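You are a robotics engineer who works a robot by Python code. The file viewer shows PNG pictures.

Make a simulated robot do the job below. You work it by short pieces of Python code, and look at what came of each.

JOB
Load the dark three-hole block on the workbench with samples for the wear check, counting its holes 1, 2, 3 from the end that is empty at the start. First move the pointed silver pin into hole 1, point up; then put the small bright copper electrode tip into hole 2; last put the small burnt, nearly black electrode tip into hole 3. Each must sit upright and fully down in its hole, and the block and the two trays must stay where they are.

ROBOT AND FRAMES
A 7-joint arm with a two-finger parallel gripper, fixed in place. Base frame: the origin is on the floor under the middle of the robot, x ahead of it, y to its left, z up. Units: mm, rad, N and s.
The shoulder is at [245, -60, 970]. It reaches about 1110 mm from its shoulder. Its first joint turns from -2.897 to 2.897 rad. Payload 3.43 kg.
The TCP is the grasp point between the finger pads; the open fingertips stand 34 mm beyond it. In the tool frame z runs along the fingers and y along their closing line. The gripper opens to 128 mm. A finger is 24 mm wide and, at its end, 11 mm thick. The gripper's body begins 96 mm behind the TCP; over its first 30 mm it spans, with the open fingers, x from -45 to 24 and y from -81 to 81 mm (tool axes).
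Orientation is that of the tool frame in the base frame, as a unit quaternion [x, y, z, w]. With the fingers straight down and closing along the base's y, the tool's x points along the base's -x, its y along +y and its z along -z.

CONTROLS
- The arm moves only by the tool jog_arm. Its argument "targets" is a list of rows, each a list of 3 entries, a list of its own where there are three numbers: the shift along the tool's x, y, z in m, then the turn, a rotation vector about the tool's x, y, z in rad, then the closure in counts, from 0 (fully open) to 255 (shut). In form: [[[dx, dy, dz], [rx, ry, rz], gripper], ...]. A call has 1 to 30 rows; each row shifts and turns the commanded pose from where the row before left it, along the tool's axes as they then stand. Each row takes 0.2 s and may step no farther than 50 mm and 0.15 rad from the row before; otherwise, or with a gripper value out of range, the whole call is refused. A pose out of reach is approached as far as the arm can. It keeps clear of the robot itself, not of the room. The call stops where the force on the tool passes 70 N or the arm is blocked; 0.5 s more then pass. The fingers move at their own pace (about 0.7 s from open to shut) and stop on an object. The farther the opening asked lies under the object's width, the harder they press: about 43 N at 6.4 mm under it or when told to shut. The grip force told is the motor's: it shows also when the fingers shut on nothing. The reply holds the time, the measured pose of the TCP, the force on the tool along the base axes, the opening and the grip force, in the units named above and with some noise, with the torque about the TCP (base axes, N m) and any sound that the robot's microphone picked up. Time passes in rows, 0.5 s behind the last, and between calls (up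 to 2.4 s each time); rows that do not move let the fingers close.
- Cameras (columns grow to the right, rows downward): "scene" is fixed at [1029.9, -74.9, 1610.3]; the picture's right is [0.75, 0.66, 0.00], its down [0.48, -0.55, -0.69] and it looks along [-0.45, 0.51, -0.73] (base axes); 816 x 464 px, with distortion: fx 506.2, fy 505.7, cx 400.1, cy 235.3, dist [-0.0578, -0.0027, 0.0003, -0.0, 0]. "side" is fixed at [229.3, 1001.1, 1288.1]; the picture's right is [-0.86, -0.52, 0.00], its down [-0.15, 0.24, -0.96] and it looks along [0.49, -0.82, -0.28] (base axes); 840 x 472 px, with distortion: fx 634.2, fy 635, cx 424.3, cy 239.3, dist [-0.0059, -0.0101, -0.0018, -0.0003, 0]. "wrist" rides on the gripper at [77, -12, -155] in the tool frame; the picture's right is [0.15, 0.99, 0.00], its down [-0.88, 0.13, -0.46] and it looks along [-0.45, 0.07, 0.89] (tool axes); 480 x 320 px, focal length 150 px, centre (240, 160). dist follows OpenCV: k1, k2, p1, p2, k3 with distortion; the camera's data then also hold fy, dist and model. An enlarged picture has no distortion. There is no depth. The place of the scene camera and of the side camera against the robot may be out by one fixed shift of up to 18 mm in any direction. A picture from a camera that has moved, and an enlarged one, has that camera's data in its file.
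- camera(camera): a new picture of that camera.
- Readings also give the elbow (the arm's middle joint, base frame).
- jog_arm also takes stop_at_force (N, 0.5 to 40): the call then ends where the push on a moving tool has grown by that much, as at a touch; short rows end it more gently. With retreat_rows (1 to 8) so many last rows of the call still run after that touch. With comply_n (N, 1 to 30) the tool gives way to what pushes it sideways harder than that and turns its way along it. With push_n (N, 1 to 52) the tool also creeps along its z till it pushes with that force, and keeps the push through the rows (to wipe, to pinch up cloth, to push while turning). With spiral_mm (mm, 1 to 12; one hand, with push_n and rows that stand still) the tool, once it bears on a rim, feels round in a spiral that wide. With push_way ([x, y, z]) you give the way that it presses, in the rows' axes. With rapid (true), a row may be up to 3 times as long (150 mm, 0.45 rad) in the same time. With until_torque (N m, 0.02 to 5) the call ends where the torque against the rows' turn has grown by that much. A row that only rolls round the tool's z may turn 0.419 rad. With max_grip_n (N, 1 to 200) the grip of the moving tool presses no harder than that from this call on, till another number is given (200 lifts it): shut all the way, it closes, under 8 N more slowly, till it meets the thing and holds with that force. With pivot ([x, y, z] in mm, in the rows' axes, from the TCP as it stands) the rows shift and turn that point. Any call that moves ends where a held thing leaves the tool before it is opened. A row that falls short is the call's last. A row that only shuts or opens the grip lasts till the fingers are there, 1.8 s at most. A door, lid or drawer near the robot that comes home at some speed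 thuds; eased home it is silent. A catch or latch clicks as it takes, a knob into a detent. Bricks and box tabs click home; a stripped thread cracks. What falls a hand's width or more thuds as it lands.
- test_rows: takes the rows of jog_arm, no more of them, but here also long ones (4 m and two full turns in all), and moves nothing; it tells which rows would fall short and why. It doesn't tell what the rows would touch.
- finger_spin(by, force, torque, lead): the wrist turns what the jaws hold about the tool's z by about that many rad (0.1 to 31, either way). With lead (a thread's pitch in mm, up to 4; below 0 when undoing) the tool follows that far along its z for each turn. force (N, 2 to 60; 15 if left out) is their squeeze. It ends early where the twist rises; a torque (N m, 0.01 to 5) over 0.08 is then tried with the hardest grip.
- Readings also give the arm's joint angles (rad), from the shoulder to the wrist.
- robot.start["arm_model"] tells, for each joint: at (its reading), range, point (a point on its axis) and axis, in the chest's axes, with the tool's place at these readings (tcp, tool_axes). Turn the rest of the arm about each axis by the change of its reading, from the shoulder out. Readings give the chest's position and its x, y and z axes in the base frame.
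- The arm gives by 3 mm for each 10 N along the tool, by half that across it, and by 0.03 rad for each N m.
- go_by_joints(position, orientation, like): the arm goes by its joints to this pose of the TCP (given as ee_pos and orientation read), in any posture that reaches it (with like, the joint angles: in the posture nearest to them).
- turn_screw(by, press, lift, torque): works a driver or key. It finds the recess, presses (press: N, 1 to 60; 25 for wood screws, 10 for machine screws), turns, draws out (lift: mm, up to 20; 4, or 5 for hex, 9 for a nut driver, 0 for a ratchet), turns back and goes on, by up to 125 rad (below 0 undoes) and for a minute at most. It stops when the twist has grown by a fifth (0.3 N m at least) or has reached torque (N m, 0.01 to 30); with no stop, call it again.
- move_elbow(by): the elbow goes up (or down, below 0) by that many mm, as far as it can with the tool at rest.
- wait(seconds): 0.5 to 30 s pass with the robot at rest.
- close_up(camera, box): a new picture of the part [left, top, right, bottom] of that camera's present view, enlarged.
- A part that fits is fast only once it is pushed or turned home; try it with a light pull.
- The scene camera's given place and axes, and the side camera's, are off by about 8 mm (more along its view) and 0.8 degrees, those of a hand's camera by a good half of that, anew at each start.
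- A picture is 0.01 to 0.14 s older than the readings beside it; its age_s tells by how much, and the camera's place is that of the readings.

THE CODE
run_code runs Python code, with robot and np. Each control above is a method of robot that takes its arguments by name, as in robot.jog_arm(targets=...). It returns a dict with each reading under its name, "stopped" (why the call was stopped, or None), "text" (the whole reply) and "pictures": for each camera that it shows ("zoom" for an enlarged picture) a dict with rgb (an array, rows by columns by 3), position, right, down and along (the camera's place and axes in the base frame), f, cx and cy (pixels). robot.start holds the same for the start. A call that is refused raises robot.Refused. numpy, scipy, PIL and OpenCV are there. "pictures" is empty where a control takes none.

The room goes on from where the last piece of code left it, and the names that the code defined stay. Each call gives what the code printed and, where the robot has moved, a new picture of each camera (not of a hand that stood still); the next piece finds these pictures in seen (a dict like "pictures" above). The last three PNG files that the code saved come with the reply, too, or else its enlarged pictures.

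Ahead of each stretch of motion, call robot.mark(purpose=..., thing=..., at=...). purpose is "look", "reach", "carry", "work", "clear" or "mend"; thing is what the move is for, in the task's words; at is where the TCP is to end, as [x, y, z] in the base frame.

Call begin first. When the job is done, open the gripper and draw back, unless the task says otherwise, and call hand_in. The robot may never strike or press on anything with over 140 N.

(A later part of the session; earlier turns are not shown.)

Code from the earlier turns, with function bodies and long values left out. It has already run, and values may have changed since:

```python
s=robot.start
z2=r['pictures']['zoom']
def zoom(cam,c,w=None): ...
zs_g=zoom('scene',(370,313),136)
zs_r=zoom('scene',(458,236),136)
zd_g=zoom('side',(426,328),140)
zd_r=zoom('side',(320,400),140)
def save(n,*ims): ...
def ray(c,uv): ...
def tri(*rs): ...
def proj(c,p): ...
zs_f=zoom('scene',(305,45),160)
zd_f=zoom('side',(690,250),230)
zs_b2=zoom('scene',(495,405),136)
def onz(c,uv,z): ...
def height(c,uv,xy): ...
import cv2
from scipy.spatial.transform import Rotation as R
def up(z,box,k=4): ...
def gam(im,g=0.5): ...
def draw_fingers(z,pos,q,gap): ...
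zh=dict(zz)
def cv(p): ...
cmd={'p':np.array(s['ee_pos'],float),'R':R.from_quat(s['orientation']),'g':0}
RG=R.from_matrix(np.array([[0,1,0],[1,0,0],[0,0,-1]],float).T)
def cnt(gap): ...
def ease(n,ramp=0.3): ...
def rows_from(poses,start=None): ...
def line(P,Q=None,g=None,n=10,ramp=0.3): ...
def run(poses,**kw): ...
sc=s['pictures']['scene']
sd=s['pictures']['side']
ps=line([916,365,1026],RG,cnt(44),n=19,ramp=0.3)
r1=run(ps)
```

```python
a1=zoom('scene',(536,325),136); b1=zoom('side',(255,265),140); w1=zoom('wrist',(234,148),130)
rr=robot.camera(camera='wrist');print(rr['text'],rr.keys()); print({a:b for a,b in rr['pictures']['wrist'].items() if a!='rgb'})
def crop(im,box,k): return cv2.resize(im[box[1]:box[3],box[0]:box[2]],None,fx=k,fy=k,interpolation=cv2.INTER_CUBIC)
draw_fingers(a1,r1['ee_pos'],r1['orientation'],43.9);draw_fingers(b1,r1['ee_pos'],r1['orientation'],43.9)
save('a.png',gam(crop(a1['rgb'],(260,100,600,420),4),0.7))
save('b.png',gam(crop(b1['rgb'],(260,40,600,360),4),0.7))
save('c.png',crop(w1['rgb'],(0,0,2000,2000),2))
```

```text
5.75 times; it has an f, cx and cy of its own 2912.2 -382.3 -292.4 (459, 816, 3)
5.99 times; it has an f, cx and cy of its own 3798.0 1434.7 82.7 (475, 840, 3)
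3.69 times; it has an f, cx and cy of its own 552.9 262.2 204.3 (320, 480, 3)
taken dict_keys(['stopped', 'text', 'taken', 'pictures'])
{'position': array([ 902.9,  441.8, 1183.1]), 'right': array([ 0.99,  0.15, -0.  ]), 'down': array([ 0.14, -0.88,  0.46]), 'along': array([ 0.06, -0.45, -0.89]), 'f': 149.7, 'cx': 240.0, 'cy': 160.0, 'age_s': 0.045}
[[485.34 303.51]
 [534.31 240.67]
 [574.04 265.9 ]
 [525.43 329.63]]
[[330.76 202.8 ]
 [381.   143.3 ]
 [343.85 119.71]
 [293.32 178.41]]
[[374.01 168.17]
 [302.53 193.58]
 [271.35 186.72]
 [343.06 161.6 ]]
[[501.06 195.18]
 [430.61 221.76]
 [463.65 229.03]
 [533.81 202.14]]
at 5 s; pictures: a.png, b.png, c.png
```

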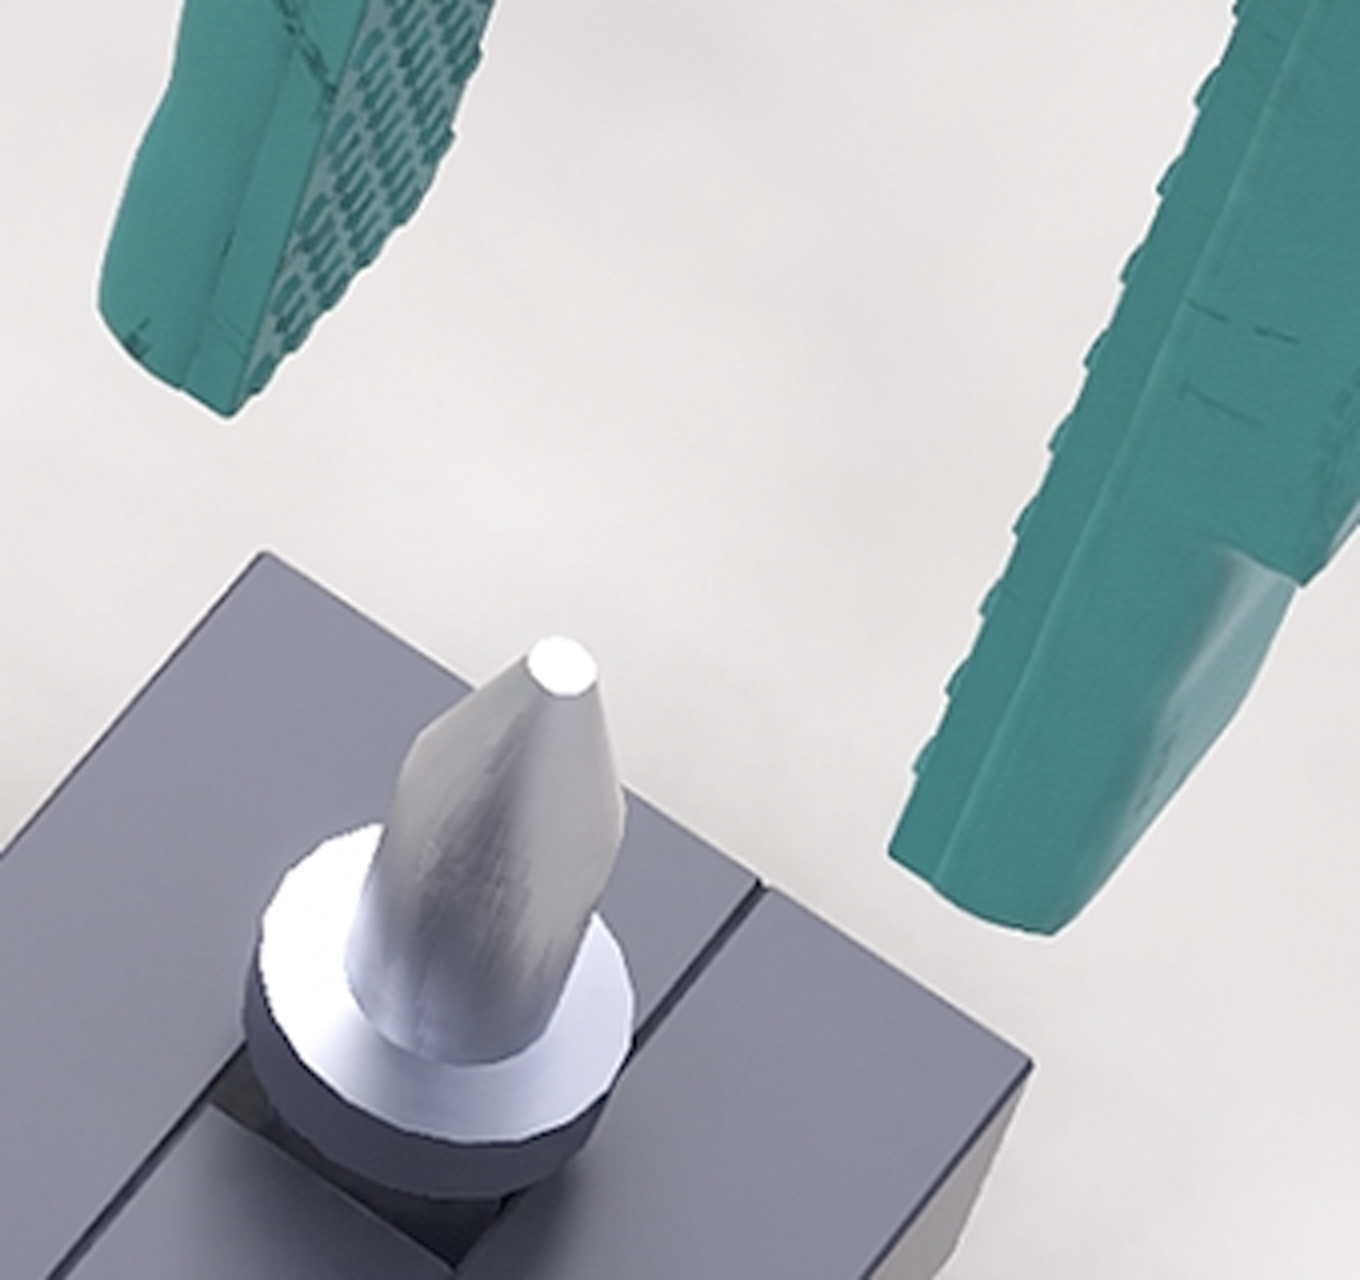

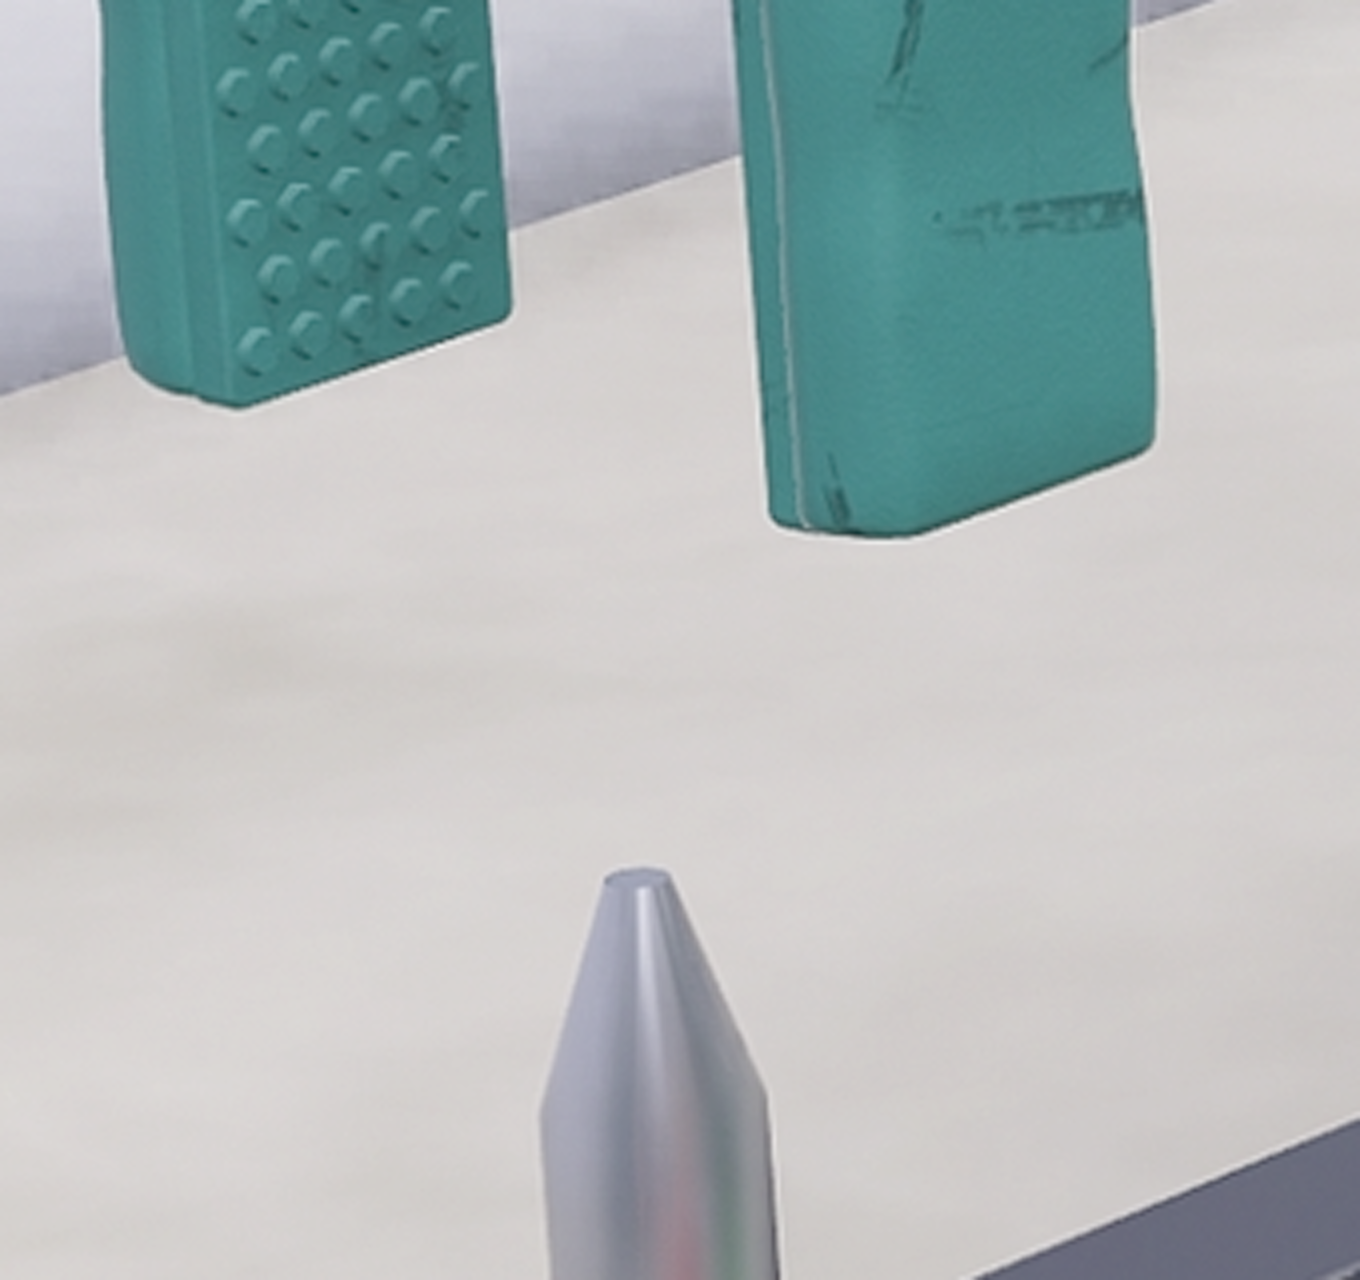

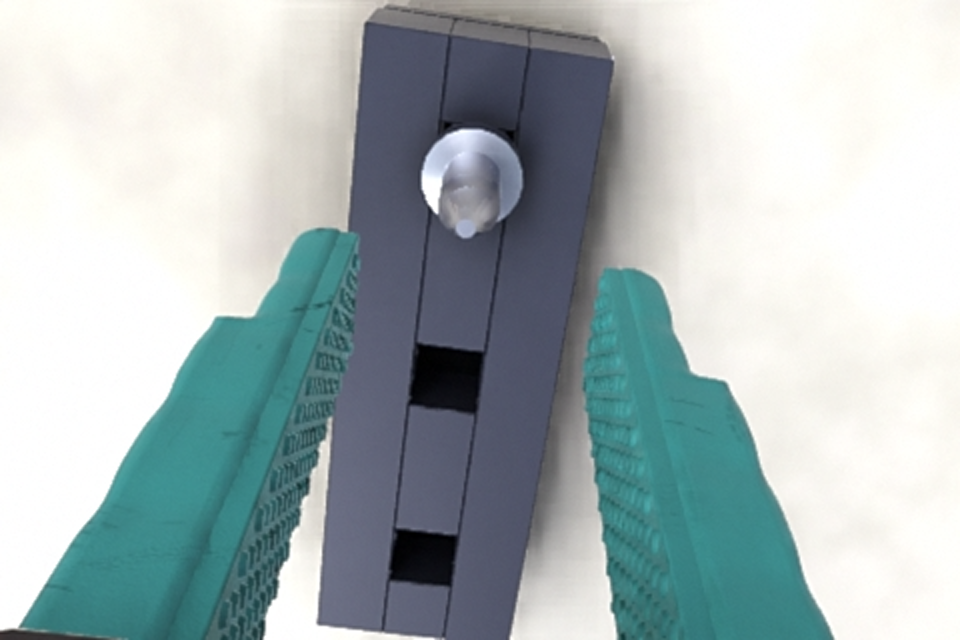

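```python
from scipy.optimize import least_squares
def C(o,k): return lambda x,y:(o[0]+x/k,o[1]+y/k)
obs=[] # (camname, picture, key, uv, sigma_px)
def add(cam,z,key,uv,sg=1.0): obs.append((cam,z,key,np.array(uv,float),sg))
poses={'s':s,'1':r1}
ca=C((260,100),4);cb=C((260,40),4);cw=C((0,0),2)
F=lambda pose,sx,sy:('F',pose,sx,sy)
add('scene',a1,F('1',-1,-1),ca(229,419),.6);add('scene',a1,F('1',-1,1),ca(888,855),.6)
add('side',b1,F('1',1,1),cb(238,409),.6);add('side',b1,F('1',-1,1),cb(514,318),.6);add('side',b1,F('1',1,-1),cb(772,526),.6)
add('wrist',w1,F('1',1,-1),cw(359,234),.7);add('wrist',w1,F('1',1,1),cw(603,268),.7)
add('scene',zs_f,F('s',-1,-1),(327,412),2);add('scene',zs_f,F('s',-1,1),(577,292),2);add('scene',zs_f,F('s',1,1),(539,274),2)
add('side',zd_f,F('s',1,-1),(521,241),3)
B=lambda sx,sy:('B',sx,sy); H=lambda i,sx,sy:('H',i,sx,sy); P_=lambda n:('P',n)
add('scene',a1,P_('pin'),ca(562,665),.5);add('side',b1,P_('pin'),cb(637,879),.5);add('wrist',w1,P_('pin'),cw(465,228),.7)
add('scene',a1,B(-1,1),ca(263,549),.7);add('scene',a1,B(1,1),ca(1035,1062),.7)
add('scene',zs_b2,B(-1,-1),(983-816,235));add('scene',zs_b2,B(1,-1),(1183-816,397))
for k,uv in [((-1,1),(272,321)),((1,1),(121,277)),((1,-1),(541,101)),((-1,-1),(684,134))]: add('side',z2,B(*k),uv)
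for k,uv in [((-1,1),(365,22)),((1,1),(613,60)),((-1,-1),(319,624))]: add('wrist',w1,B(*k),cw(*uv))
order=[(-1,1),(1,1),(1,-1),(-1,-1)]
for i,L in [(2,[(417,343),(483,351),(476,413),(410,404)]),(1,[(396,529),(458,535),(452,585),(391,579)])]:
    for k,uv in zip(order,L): add('wrist',w1,H(i,*k),cw(*uv))
for i,L in [(2,[(766,77),(991,240),(841,428),(613,261)]),(1,[(271,675),(498,852),(335,1058),(103,876)])]:
    for k,uv in zip(order,L): add('scene',zh,H(i,*k),cv(uv))
for i,L in [(1,[(553,158),(511,147),(550,131),(592,141)]),(2,[(420,217),(377,204),(420,187),(463,199)])]:
    for k,uv in zip(order,L): add('side',z2,H(i,*k),uv,1.5)
add('scene',zs_g,P_('cu'),(411.5,193.5));add('side',zd_g,P_('cu'),(425.5,170.5))
add('scene',zs_r,P_('bk'),(410.5,196.5));add('side',zd_r,P_('bk'),(421,159.5))
free={'pin':[912,360,970],'cu':[669,260,910],'bk':[671,500,910]}
cams=['scene','side','wrist']
def unpack(x):
    m={'cam':{c:x[6*i:6*i+6] for i,c in enumerate(cams)},'blk':x[18:22],'fw':x[22],'fe':x[23],'hw':x[24],'bw':x[25:27]}
    j=27;m['P']={}
    for n in free: m['P'][n]=x[j:j+3];j+=3
    m['dp']={}
    for n in poses: m['dp'][n]=x[j:j+3];j+=3
    return m
def fix(cam,z,m=None):
    m=m or M
    A=np.array([z['right'],z['down'],z['along']]).T;e=m['cam'][cam]
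    A2=A@R.from_rotvec(e[3:]).as_matrix();o=dict(z)
    o['position']=z['position']+A@e[:3];o['right'],o['down'],o['along']=A2.T
    return o
def point(key,m=None):
    m=m or M
    if key[0]=='P': return m['P'][key[1]]
    if key[0]=='F':
        r=poses[key[1]];return np.array(r['ee_pos'])+m['dp'][key[1]]+R.from_quat(r['orientation']).apply([key[2]*m['fw'],key[3]*(r['finger_gap']/2+m['fe']),34])
    Rz=R.from_rotvec([0,0,m['blk'][3]])
    if key[0]=='B': return m['blk'][:3]+Rz.apply([key[1]*m['bw'][0],key[2]*m['bw'][1],0])
    if key[0]=='H': return m['blk'][:3]+Rz.apply([key[2]*m['hw'],(key[1]-2)*60+key[3]*m['hw'],0])
def resid(x):
    m=unpack(x);o=[]
    for cam,z,key,uv,sg in obs: o+=list((proj(fix(cam,z,m),point(key,m))-uv)/sg)
    for c,(a,b) in zip(cams,[(12,.012),(12,.012),(4,.008)]): o+=list(m['cam'][c][:3]/a)+list(m['cam'][c][3:]/b)
    o+=[(m['fw']-11.7)/.7,(m['fe']-.4)/.7]
    for n in poses: o+=list(m['dp'][n]/(1.0 if n=='s' else .3))
    return np.array(o)
def solve(verbose=True):
    global M
    x0=np.concatenate([np.zeros(18),[912,300,920,0,12,0,9.5,30,90],np.ravel(list(free.values())),np.zeros(3*len(poses))])
    so=least_squares(resid,x0,x_scale='jac');M=unpack(so.x)
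    sd_=unpack(np.sqrt(np.diag(np.linalg.inv(so.jac.T@so.jac))))
    print('cost',so.cost,len(so.fun))
    for c in cams: print(c,M['cam'][c][:3],np.degrees(M['cam'][c][3:]))
    print('blk',M['blk'][:3],np.degrees(M['blk'][3]),sd_['blk'],M['fw'],M['fe'],M['hw'],M['bw'])
    for n in free: print(n,M['P'][n],sd_['P'][n])
    print(M['dp'])
    for i in(1,2,3): print('hole',i,point(H(i,0,0)))
    if verbose:
        for cam,z,key,uv,sg in obs:
            e=proj(fix(cam,z),point(key))-uv
            if np.abs(e).max()>1.3*sg: print(cam,key,e)
solve()
w1g=zoom('wrist',(115,152),80); w1r=zoom('wrist',(80,27),80)
save('a.png',crop(w1g['rgb'],(0,0,999,999),2),crop(w1r['rgb'],(0,0,999,999),2))
```

```text
cost 22.866270070104754 132
scene [ 4.92 12.62 18.99] [ 0.73  0.14 -0.54]
side [-5.42 10.62  2.67] [ 0.01  0.   -0.43]
wrist [ 8.34  1.51 -3.75] [-0.27  0.2   0.4 ]
blk [909.81 309.88 914.19] 0.032830556857546225 [0.34 0.38 0.36 0.  ] 11.512264706377517 0.8542988955593886 9.337790993410007 [29.78 89.56]
pin [909.87 369.81 964.53] [0.32 0.33 0.33]
cu [670.1  270.02 905.84] [0.52 0.57 0.53]
bk [670.13 509.03 906.43] [0.6  0.63 0.53]
{'s': array([-0.34, -0.57, -0.4 ]), '1': array([-0.02,  0.04,  0.03])}
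hole 1 [909.84 249.88 914.19]
hole 2 [909.81 309.88 914.19]
hole 3 [909.78 369.88 914.19]
side ('H', 2, 1, 1) [-2.6   1.05]
side ('H', 2, 1, -1) [-2.29 -0.55]
5.93 times; it has an f, cx and cy of its own 887.4 980.7 207.4 (320, 480, 3)
5.93 times; it has an f, cx and cy of its own 887.4 1188.1 948.1 (320, 480, 3)
at 5 s; pictures: a.png
```

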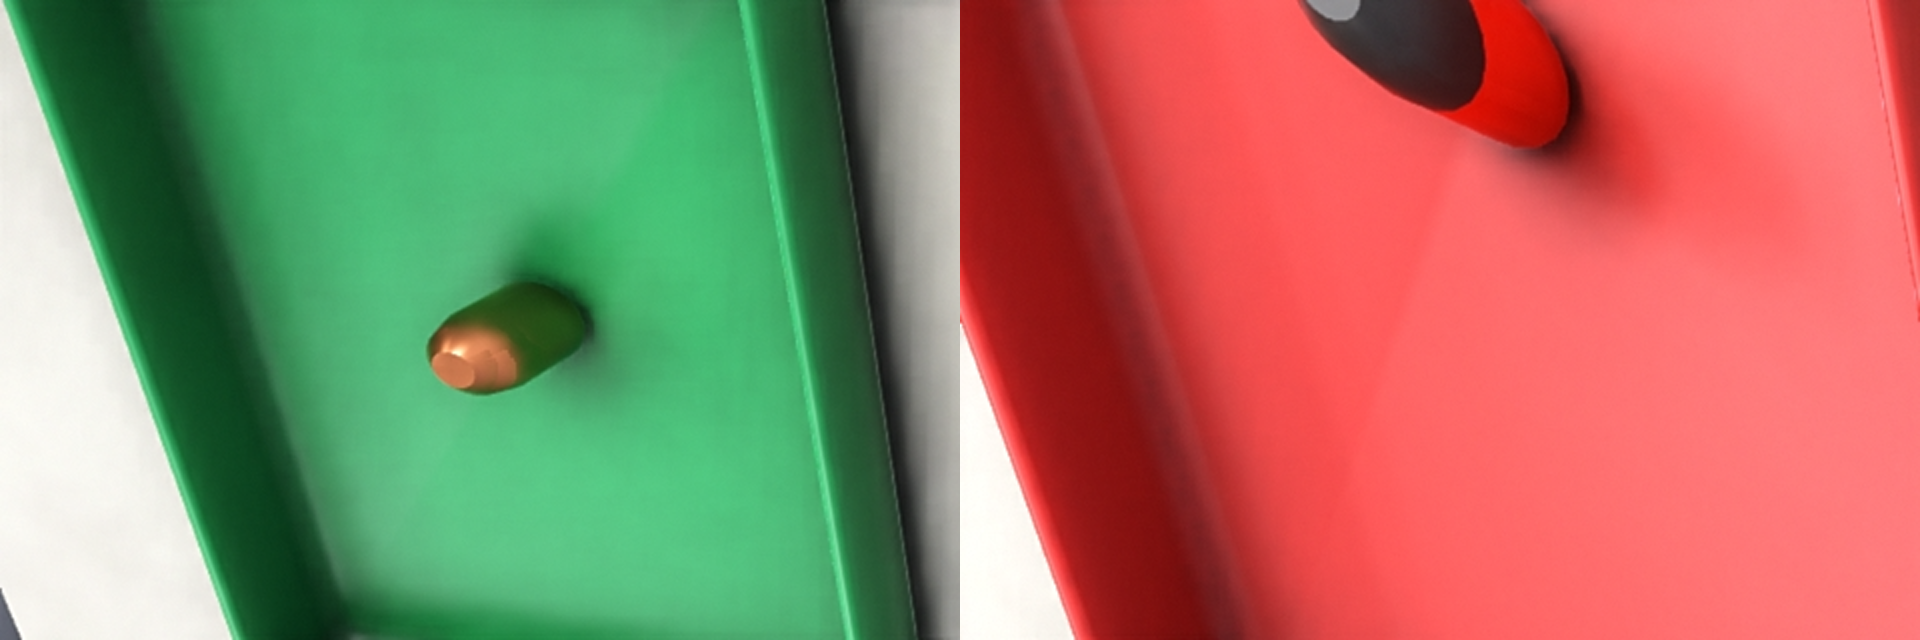

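```python
w0=s['pictures']['wrist']
R0=R.from_quat(s['orientation']).as_matrix()
A0=np.array([w0['right'],w0['down'],w0['along']]).T
Tc=R0.T@(w0['position']-np.array(s['ee_pos']));Ac=R0.T@A0
print(Tc);print(np.round(Ac,4).tolist())
def tcp_from(w):
    A=np.array([w['right'],w['down'],w['along']]).T;Rm=A@Ac.T
    return w['position']-Rm@Tc,R.from_matrix(Rm)
print(r1['pictures'].keys())
for w in [seen['wrist'],w1,w1g,w1r]+[robot.camera(camera='wrist')['pictures']['wrist'] for i in range(3)]:
    p,Q=tcp_from(w);print(p,(Q*RG.inv()).as_rotvec()*1000)
print((R.from_quat(r1['orientation'])*RG.inv()).as_rotvec()*1000)
```

```text
[  77.41  -11.09 -154.77]
[[0.1475, -0.8802, -0.4512], [0.9891, 0.1319, 0.0661], [0.0014, -0.456, 0.89]]
dict_keys([])
[ 913.7   364.4  1028.29] [-0.09  3.52  3.3 ]
[ 913.7   364.4  1028.29] [-0.09  3.52  3.3 ]
[ 913.7   364.4  1028.29] [-0.09  3.52  3.3 ]
[ 913.7   364.4  1028.29] [-0.09  3.52  3.3 ]
[ 913.7   364.4  1028.29] [-0.09  3.52  3.3 ]
[ 913.7   364.4  1028.29] [-0.09  3.52  3.3 ]
[ 913.7   364.4  1028.29] [-0.09  3.52  3.3 ]
[-1.41  4.24  2.83]
at 5 s; pictures: none, as the robot has not moved
```

```python
r1b=robot.wait(seconds=0.5);print(r1b['text'])
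w=robot.camera(camera='wrist')['pictures']['wrist'];p,Q=tcp_from(w);print(p,(Q*RG.inv()).as_rotvec()*1000)
```

```text
time: 5.6
ee_pos: [913.7, 363.4, 1026.2]
orientation: [0.706, 0.708, -0.002, -0.001]
ft_force: [0.2, 0.8, 0.1]
mean force: [-0.19, -0.31, 0.22]
wrist_torque: [-0.01, 0.01, 0.02]
finger_gap: 43.9
gripper_force: 0.0
joint angles: [-0.616, 0.894, -0.028, 0.616, 0.291, 1.63, 1.874]
elbow: [560.3, 161.5, 1225.7]
chest position: [258.8, -0.3, 966.0]
chest axes: [[0.9999, 0.0003, -0.0138], [-0.0003, 1.0, 0.0], [0.0138, 0.0, 0.9999]]
[ 913.72  364.52 1028.39] [-0.05  3.5   3.42]
at 6 s; pictures: scene, wrist, side
```

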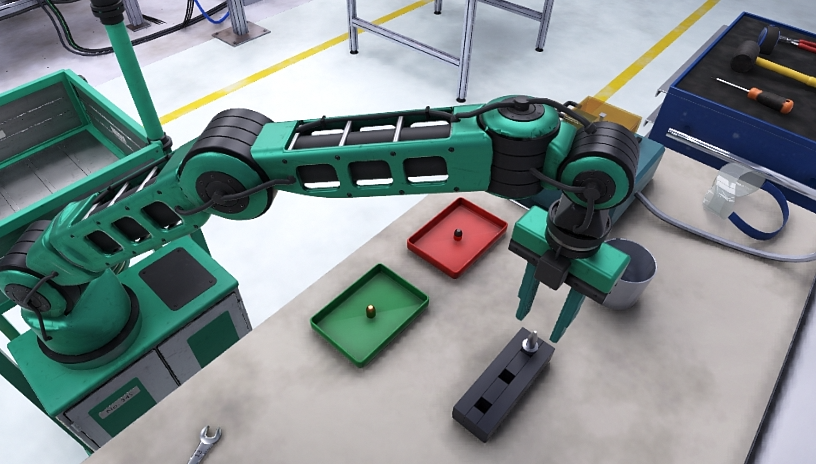

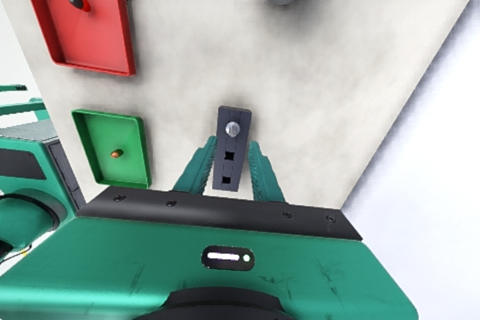

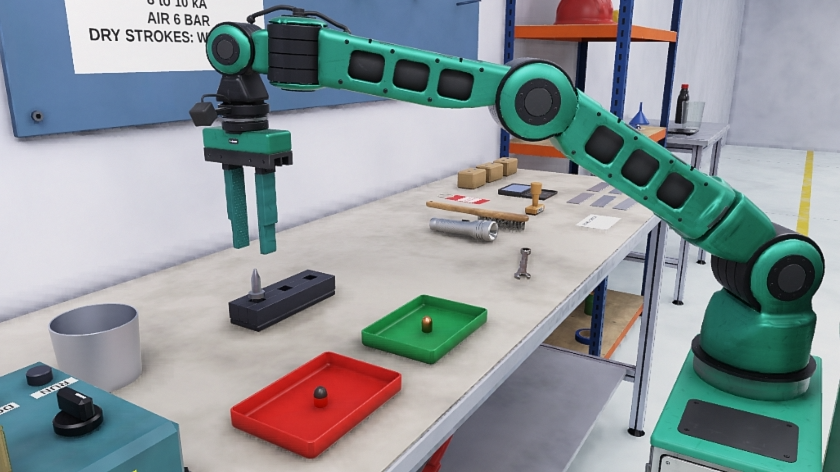

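```python
cmd['p']=np.array(r1b['ee_pos'],float);cmd['R']=R.from_rotvec([-0.0006,0.0038,0.003])*RG
robot.mark(purpose='reach',thing='pointed silver pin',at=[910,370,965])
r2=run(line([909.9,369.8,965],RG,cnt(32),n=6,ramp=0.4))
def look(r,name):
    poses[name]=r; M['dp'][name]=np.zeros(3)
    tip=np.array(r['ee_pos'])-[0,0,34]
    a=zoom('scene',proj(fix('scene',sc),tip),136);b=zoom('side',proj(fix('side',sd),tip),140);w=zoom('wrist',(234,135),80)
    out={}
    for cam,z,fn in(('scene',a,'a.png'),('side',b,'b.png'),('wrist',w,'c.png')):
        zf=fix(cam,z);c=proj(zf,tip)
        hw,k=(150,4) if cam!='wrist' else (150,4)
        x0=int(np.clip(c[0]-hw,0,z['rgb'].shape[1]-2*hw));y0=int(np.clip(c[1]-hw,0,z['rgb'].shape[0]-2*hw))
        im=np.ascontiguousarray(gam(crop(z['rgb'],(x0,y0,x0+2*hw,y0+2*hw),k),0.65))
        keys=[F(name,i,j) for i in(1,-1) for j in(1,-1)]+[H(i,*o) for i in(1,2,3) for o in order]+[P_(n) for n in free]
        for key in keys:
            u=(proj(zf,point(key))-[x0,y0])*k
            if 0<u[0]<2*hw*k and 0<u[1]<2*hw*k:
                cv2.circle(im,(int(u[0]),int(u[1])),3,(255,0,0) if key[0]=='F' else (255,255,0),-1)
                if key[0]!='H': print(cam,key,u.round())
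        save(fn,im);out[cam]=(z,C((x0,y0),k),(x0,y0,k))
    return out
L2=look(r2,'2');print(tcp_from(L2['wrist'][0])[0])
```

```text
time: 7.1
ee_pos: [913.0, 373.2, 966.2]
orientation: [0.71, 0.705, 0.002, 0.003]
ft_force: [-0.5, -0.1, 1.1]
wrist_torque: [0.01, 0.0, -0.01]
finger_gap: 31.9
gripper_force: 0.1
joint angles: [-0.611, 0.88, 0.04, 0.791, 0.356, 1.449, 1.859]
elbow: [555.3, 155.7, 1230.3]
joints allow a turn about the tool's z of: [1.745, -5.934]
chest position: [258.8, -0.3, 966.0]
chest axes: [[0.9999, 0.0003, -0.0138], [-0.0003, 1.0, 0.0], [0.0138, 0.0, 0.9999]]
stopped None cmd [909.9 369.8 965. ]
5.73 times; it has an f, cx and cy of its own 2902.6 -374.7 -401.0 (459, 816, 3)
5.99 times; it has an f, cx and cy of its own 3795.8 1446.1 -64.0 (475, 840, 3)
5.93 times; it has an f, cx and cy of its own 887.4 275.6 308.1 (320, 480, 3)
scene ('F', '2', 1, 1) [925. 642.]
scene ('F', '2', 1, -1) [480. 345.]
scene ('F', '2', -1, 1) [738. 873.]
scene ('F', '2', -1, -1) [290. 567.]
scene ('P', 'pin') [634. 331.]
side ('F', '2', 1, 1) [270. 602.]
side ('F', '2', 1, -1) [656. 712.]
side ('F', '2', -1, 1) [545. 493.]
side ('F', '2', -1, -1) [927. 598.]
side ('P', 'pin') [642. 108.]
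wrist ('F', '2', 1, 1) [921. 671.]
wrist ('F', '2', 1, -1) [335. 592.]
wrist ('F', '2', -1, 1) [ 858. 1031.]
wrist ('F', '2', -1, -1) [301. 960.]
wrist ('P', 'pin') [ 515. 1112.]
[912.43 372.5  966.39]
at 7 s; pictures: scene, wrist, side, a.png, b.png, c.png
```

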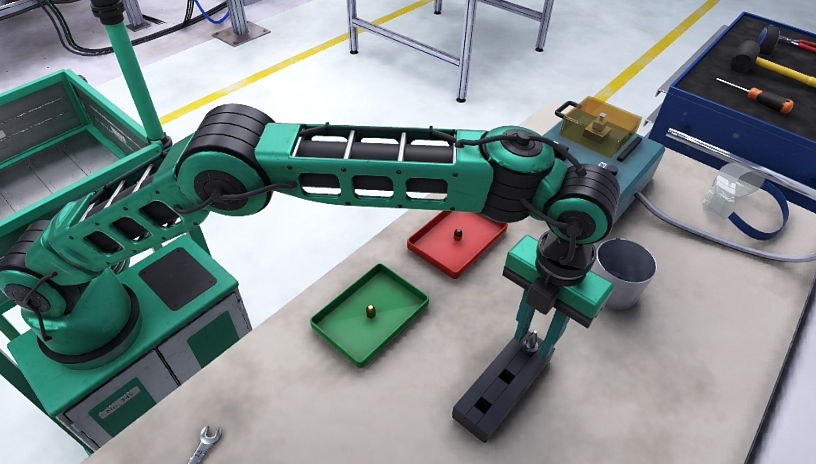

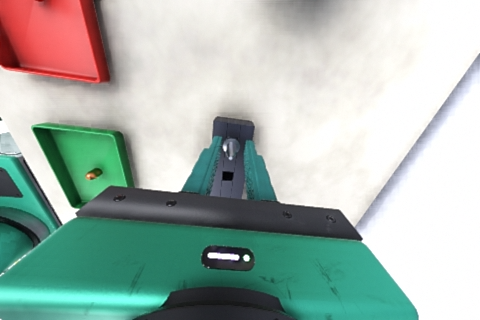

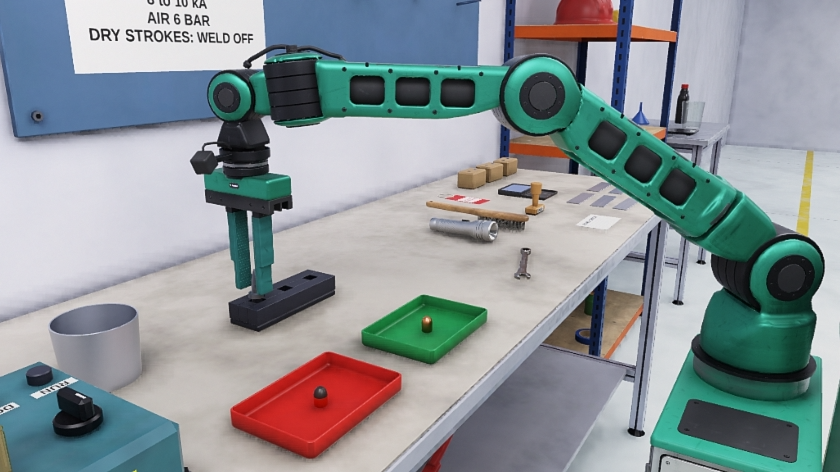

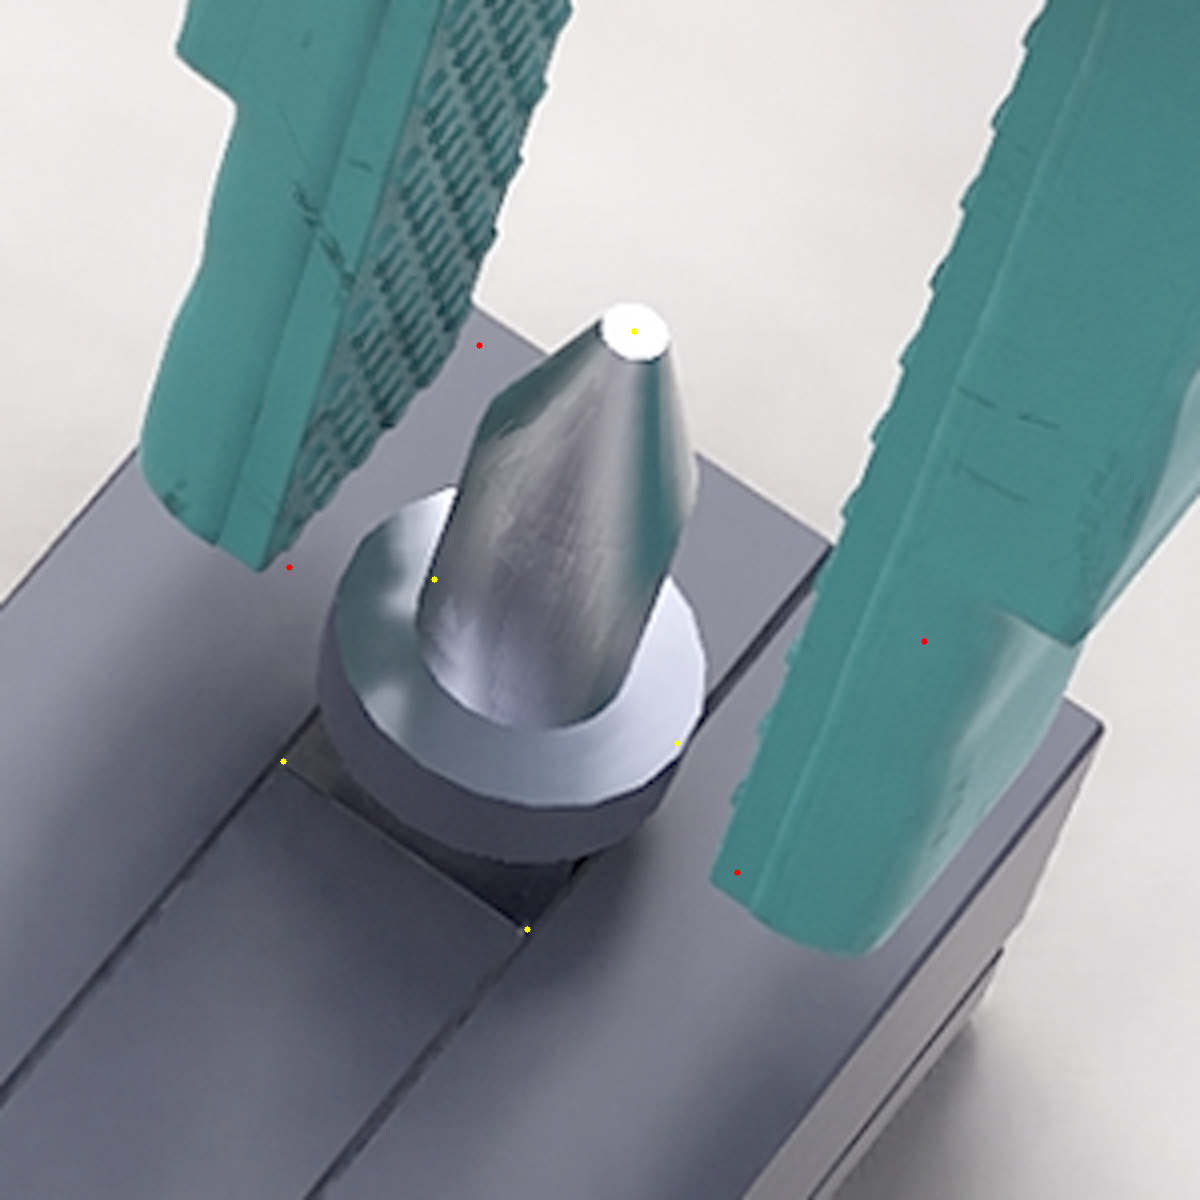

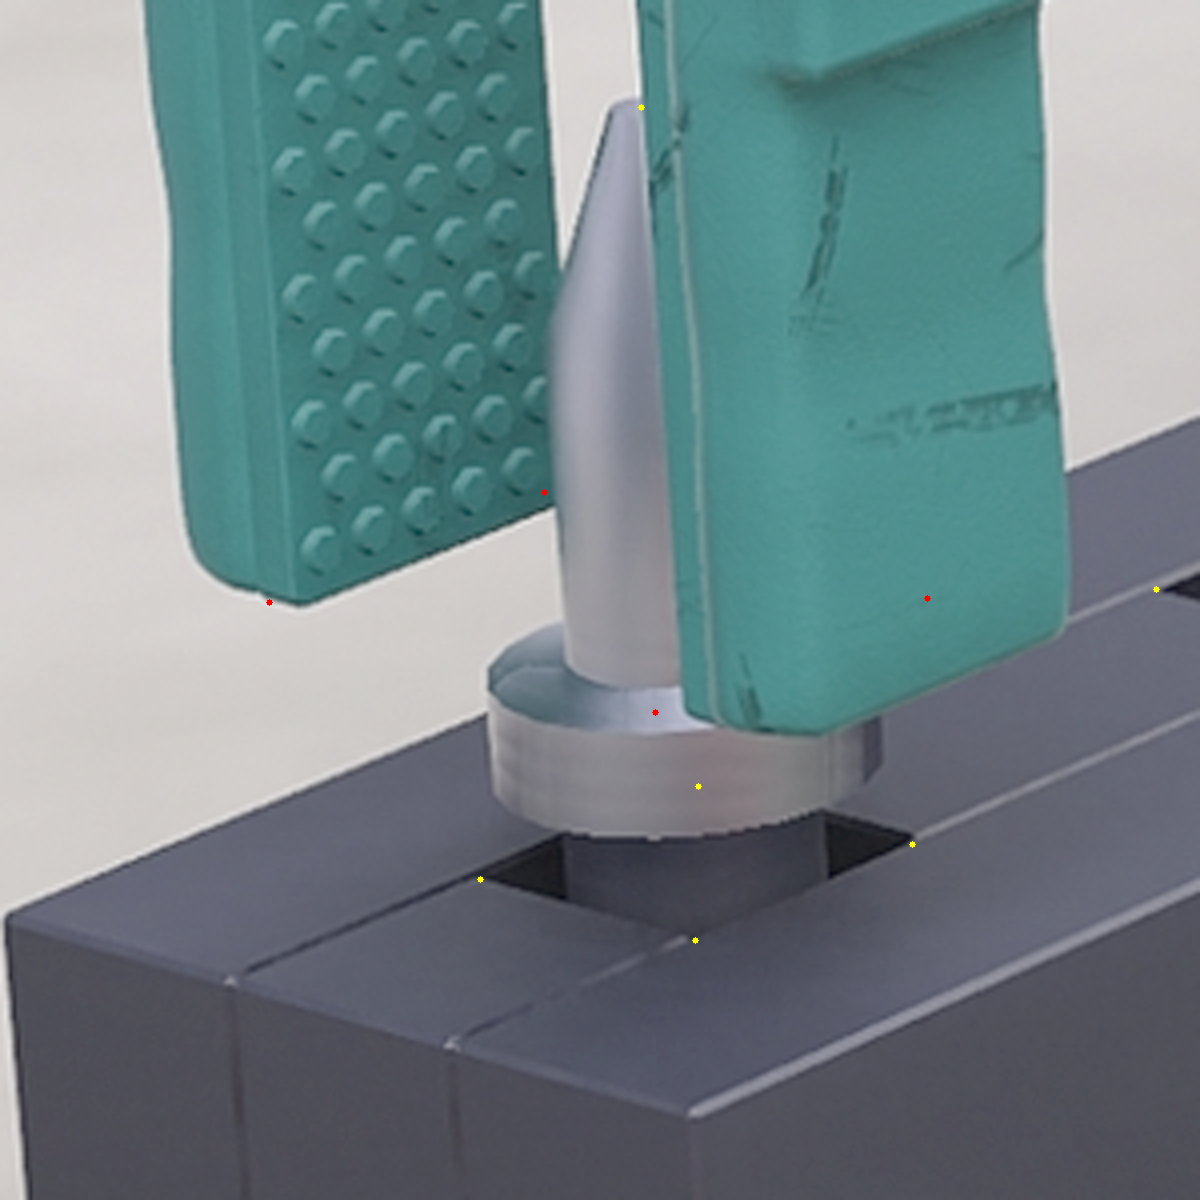

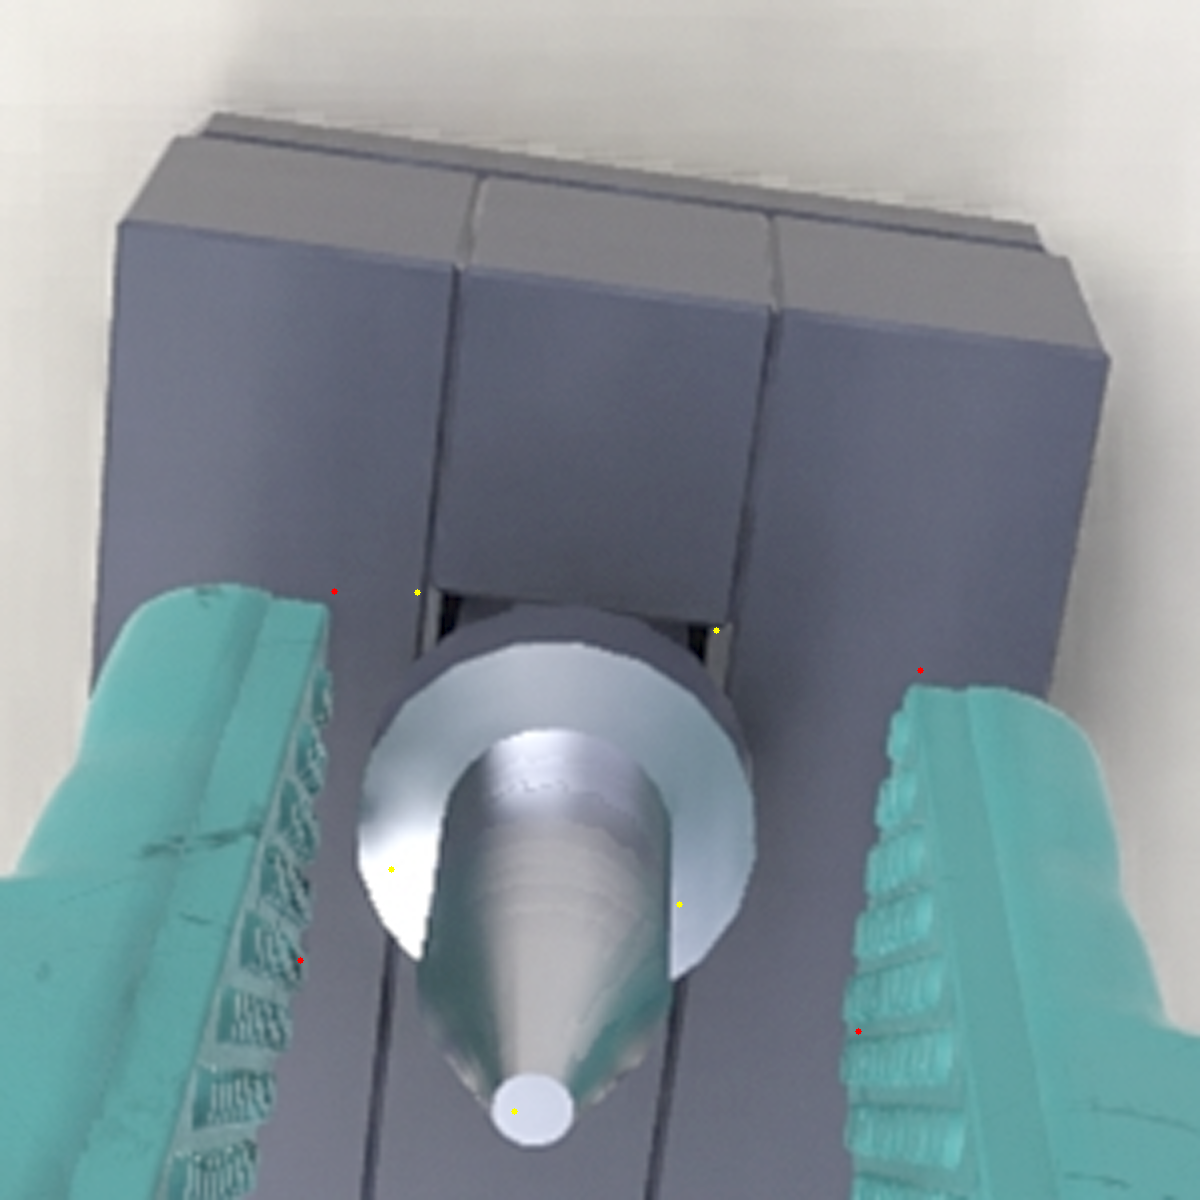

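```python
w1['pose']='1';w1g['pose']='1';w1r['pose']='1';L2['wrist'][0]['pose']='2'
Tc=np.array([77.,-12,-155]);Ac=R.from_matrix(Ac).as_matrix()
def unpack(x):
    m={'cam':{c:x[6*i:6*i+6] for i,c in enumerate(cams)},'blk':x[18:22],'fw':x[22],'fe':x[23],'hw':x[24],'bw':x[25:27]}
    j=27;m['P']={}
    for n in free: m['P'][n]=x[j:j+3];j+=3
    m['dp']={}
    for n in poses: m['dp'][n]=x[j:j+6];j+=6
    return m
def hand(n,m=None):
    m=m or M;r=poses[n];d=m['dp'][n]
    return np.array(r['ee_pos'])+d[:3],R.from_rotvec(d[3:]/1000)*R.from_quat(r['orientation'])
def fix(cam,z,m=None):
    m=m or M
    if cam=='wrist':
        p,Q=hand(z['pose'],m);A=Q.as_matrix()@Ac;pos=p+Q.apply(Tc)
    else: A=np.array([z['right'],z['down'],z['along']]).T;pos=z['position']
    e=m['cam'][cam]
    A2=A@R.from_rotvec(e[3:]).as_matrix();o=dict(z)
    o['position']=pos+A@e[:3];o['right'],o['down'],o['along']=A2.T
    return o
def point(key,m=None):
    m=m or M
    if key[0]=='P': return m['P'][key[1]]
    if key[0]=='F':
        p,Q=hand(key[1],m);return p+Q.apply([key[2]*m['fw'],key[3]*(poses[key[1]]['finger_gap']/2+m['fe']),34])
    Rz=R.from_rotvec([0,0,m['blk'][3]])
    if key[0]=='B': return m['blk'][:3]+Rz.apply([key[1]*m['bw'][0],key[2]*m['bw'][1],0])
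    if key[0]=='H': return m['blk'][:3]+Rz.apply([key[2]*m['hw'],(key[1]-2)*60+key[3]*m['hw'],0])
def resid(x):
    m=unpack(x);o=[];cache={}
    for cam,z,key,uv,sg in obs:
        if id(z) not in cache: cache[id(z)]=fix(cam,z,m)
        if key not in cache: cache[key]=point(key,m)
        o+=list((proj(cache[id(z)],cache[key])-uv)/sg)
    for c,(a,b) in zip(cams,[(12,.012),(12,.012),(5,.008)]): o+=list(m['cam'][c][:3]/a)+list(m['cam'][c][3:]/b)
    o+=[(m['fw']-11.7)/.7,(m['fe']-.4)/.7]
    for n in poses: o+=list(m['dp'][n][:3]/1.0)+list(m['dp'][n][3:]/4)
    return np.array(o)
def solve(verbose=True,last=2):
    global M
    x0=np.concatenate([np.concatenate([M['cam'][c] for c in cams]),M['blk'],[M['fw'],M['fe'],M['hw']],M['bw'],np.ravel([M['P'].get(n,free[n]) for n in free]),np.zeros(6*len(poses))])
    so=least_squares(resid,x0,x_scale='jac',max_nfev=8);M=unpack(so.x)
    print('cost',so.cost,len(so.fun))
    print('blk',M['blk'][:3],np.degrees(M['blk'][3]),np.array([M['fw'],M['fe'],M['hw']]),M['bw'])
    for n in free: print(n,M['P'][n])
    for n in list(poses)[-last:]:
        p,Q=hand(n);print('pose',n,'dp',M['dp'][n],'true',p,'tilt',(Q*RG.inv()).as_rotvec()*1000,'tip',p+Q.apply([0,0,34]))
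    for i in(1,2,3): print('hole',i,point(H(i,0,0)))
    if verbose:
        for cam,z,key,uv,sg in obs:
            e=proj(fix(cam,z),point(key))-uv
            if np.abs(e).max()>2*sg: print(cam,key,e)
def addL(L,cam,items,sg=.7):
    z,c,_=L[cam]
    for key,uv in items: add(cam,z,key,c(*uv),sg)
addL(L2,'scene',[(F('2',-1,-1),(262,574)),(F('2',-1,1),(710,881))])
addL(L2,'side',[(F('2',1,1),(300,608)),(F('2',1,-1),(685,718))])
addL(L2,'wrist',[(F('2',1,-1),(329,604)),(F('2',1,1),(908,685)),(P_('pin'),(533,1109)),(B(-1,1),(119,223)),(B(1,1),(1111,358)),(H(3,-1,1),(430,586)),(H(3,1,1),(734,625))])
add('wrist',w1g,P_('cu'),cw(453,370),1)
solve(last=3)
```

```text
cost 27.26288819913815 168
blk [910.33 310.59 914.72] 0.03127496862622416 [11.48  0.85  9.36] [29.78 89.38]
pin [910.36 370.44 965.05]
cu [670.66 270.67 906.36]
bk [670.68 509.39 906.86]
pose s dp [ 0.22 -0.16 -0.24 -0.6   0.1  -0.26] true [ 297.12  496.34 1148.76] tilt [   2.75    0.55 1570.53] tip [ 297.05  496.39 1114.76]
pose 1 dp [ 0.44  0.69  0.52  0.92 -0.16 -2.07] true [ 914.24  364.09 1026.62] tilt [-0.49  4.08  0.76] tip [914.1  364.08 992.62]
pose 2 dp [-0.7  -0.61 -0.05 -1.29  0.51  0.54] true [912.3  372.59 966.15] tilt [-2.7  -6.56 -6.52] tip [912.52 372.5  932.15]
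hole 1 [910.36 250.59 914.72]
hole 2 [910.33 310.59 914.72]
hole 3 [910.29 370.59 914.72]
at 7 s; pictures: none, as the robot has not moved
```

```python
cmd['p']=np.array([912.2,371.4,964.8]);cmd['R']=R.from_rotvec([0.0006,-0.0038,-0.003])*RG
robot.mark(purpose='reach',thing='pointed silver pin',at=[910,370,965])
ps=line([910.2,369.9,964.5],RG,None,n=2)
ps.append((ps[-1][0],RG,255))
r3=run(ps,max_grip_n=25)
def look(r,name,extra=(),dz=0):
    poses[name]=r; M['dp'][name]=np.zeros(6)
    tip=np.array(r['ee_pos'])-[0,0,34+dz]
    a=zoom('scene',proj(fix('scene',sc),tip),136);b=zoom('side',proj(fix('side',sd),tip),140);w=zoom('wrist',(234,132),80);w['pose']=name
    out={}
    for cam,z,fn in(('scene',a,'a.png'),('side',b,'b.png'),('wrist',w,'c.png')):
        zf=fix(cam,z);c=proj(zf,tip)
        hw,k=(125,4) if cam!='wrist' else (150,4)
        x0=int(np.clip(c[0]-hw,0,z['rgb'].shape[1]-2*hw));y0=int(np.clip(c[1]-hw,0,z['rgb'].shape[0]-2*hw))
        im=np.ascontiguousarray(gam(crop(z['rgb'],(x0,y0,x0+2*hw,y0+2*hw),k),0.65))
        keys=[F(name,i,j) for i in(1,-1) for j in(1,-1)]+[H(i,*o) for i in(1,2,3) for o in order]+[P_(n) for n in extra]
        for key in keys:
            u=(proj(zf,point(key))-[x0,y0])*k
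            if 0<u[0]<2*hw*k and 0<u[1]<2*hw*k:
                cv2.circle(im,(int(u[0]),int(u[1])),3,(255,0,0) if key[0]=='F' else (255,255,0),-1)
                print(cam,key,u.round(),end='; ')
        print()
        save(fn,im);out[cam]=(z,C((x0,y0),k),(x0,y0,k))
    return out
L3=look(r3,'3',['pin'])
```

```text
time: 8.7
ee_pos: [909.5, 369.4, 965.6]
orientation: [0.706, 0.708, 0.001, 0.002]
ft_force: [0.3, 0.7, 1.8]
wrist_torque: [0.04, -0.04, 0.03]
finger_gap: 13.2
gripper_force: 21.7
joint angles: [-0.609, 0.871, 0.044, 0.808, 0.356, 1.442, 1.854]
elbow: [551.4, 155.7, 1229.7]
joints allow a turn about the tool's z of: [1.745, -6.109]
chest position: [258.7, -0.3, 966.1]
chest axes: [[0.9999, 0.0002, -0.0138], [-0.0002, 1.0, 0.0], [0.0138, 0.0, 0.9999]]
stopped None cmd [910.2 369.9 964.5]
5.73 times; it has an f, cx and cy of its own 2899.5 -350.6 -406.1 (459, 816, 3)
5.99 times; it has an f, cx and cy of its own 3795.8 1422.1 -66.9 (475, 840, 3)
5.93 times; it has an f, cx and cy of its own 887.4 275.6 325.9 (320, 480, 3)
scene ('F', '3', 1, 1) [693. 455.]; scene ('F', '3', 1, -1) [496. 324.]; scene ('F', '3', -1, 1) [508. 685.]; scene ('F', '3', -1, -1) [309. 550.]; scene ('H', 3, -1, 1) [425. 460.]; scene ('H', 3, 1, 1) [668. 624.]; scene ('H', 3, 1, -1) [518. 810.]; scene ('H', 3, -1, -1) [274. 642.]; scene ('P', 'pin') [623. 213.]; 
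side ('F', '3', 1, 1) [278. 533.]; side ('F', '3', 1, -1) [451. 581.]; side ('F', '3', -1, 1) [546. 422.]; side ('F', '3', -1, -1) [718. 468.]; side ('H', 2, 1, 1) [955. 482.]; side ('H', 3, -1, 1) [494. 833.]; side ('H', 3, 1, 1) [279. 772.]; side ('H', 3, 1, -1) [497. 679.]; side ('H', 3, -1, -1) [712. 737.]; 
wrist ('F', '3', 1, 1) [757. 734.]; wrist ('F', '3', 1, -1) [500. 699.]; wrist ('F', '3', -1, 1) [ 702. 1091.]; wrist ('F', '3', -1, -1) [ 457. 1060.]; wrist ('H', 3, -1, 1) [493. 619.]; wrist ('H', 3, 1, 1) [793. 661.]; wrist ('H', 3, 1, -1) [749. 937.]; wrist ('H', 3, -1, -1) [460. 899.]; wrist ('P', 'pin') [ 602. 1136.];
at 9 s; pictures: scene, wrist, side, a.png, b.png, c.png
```

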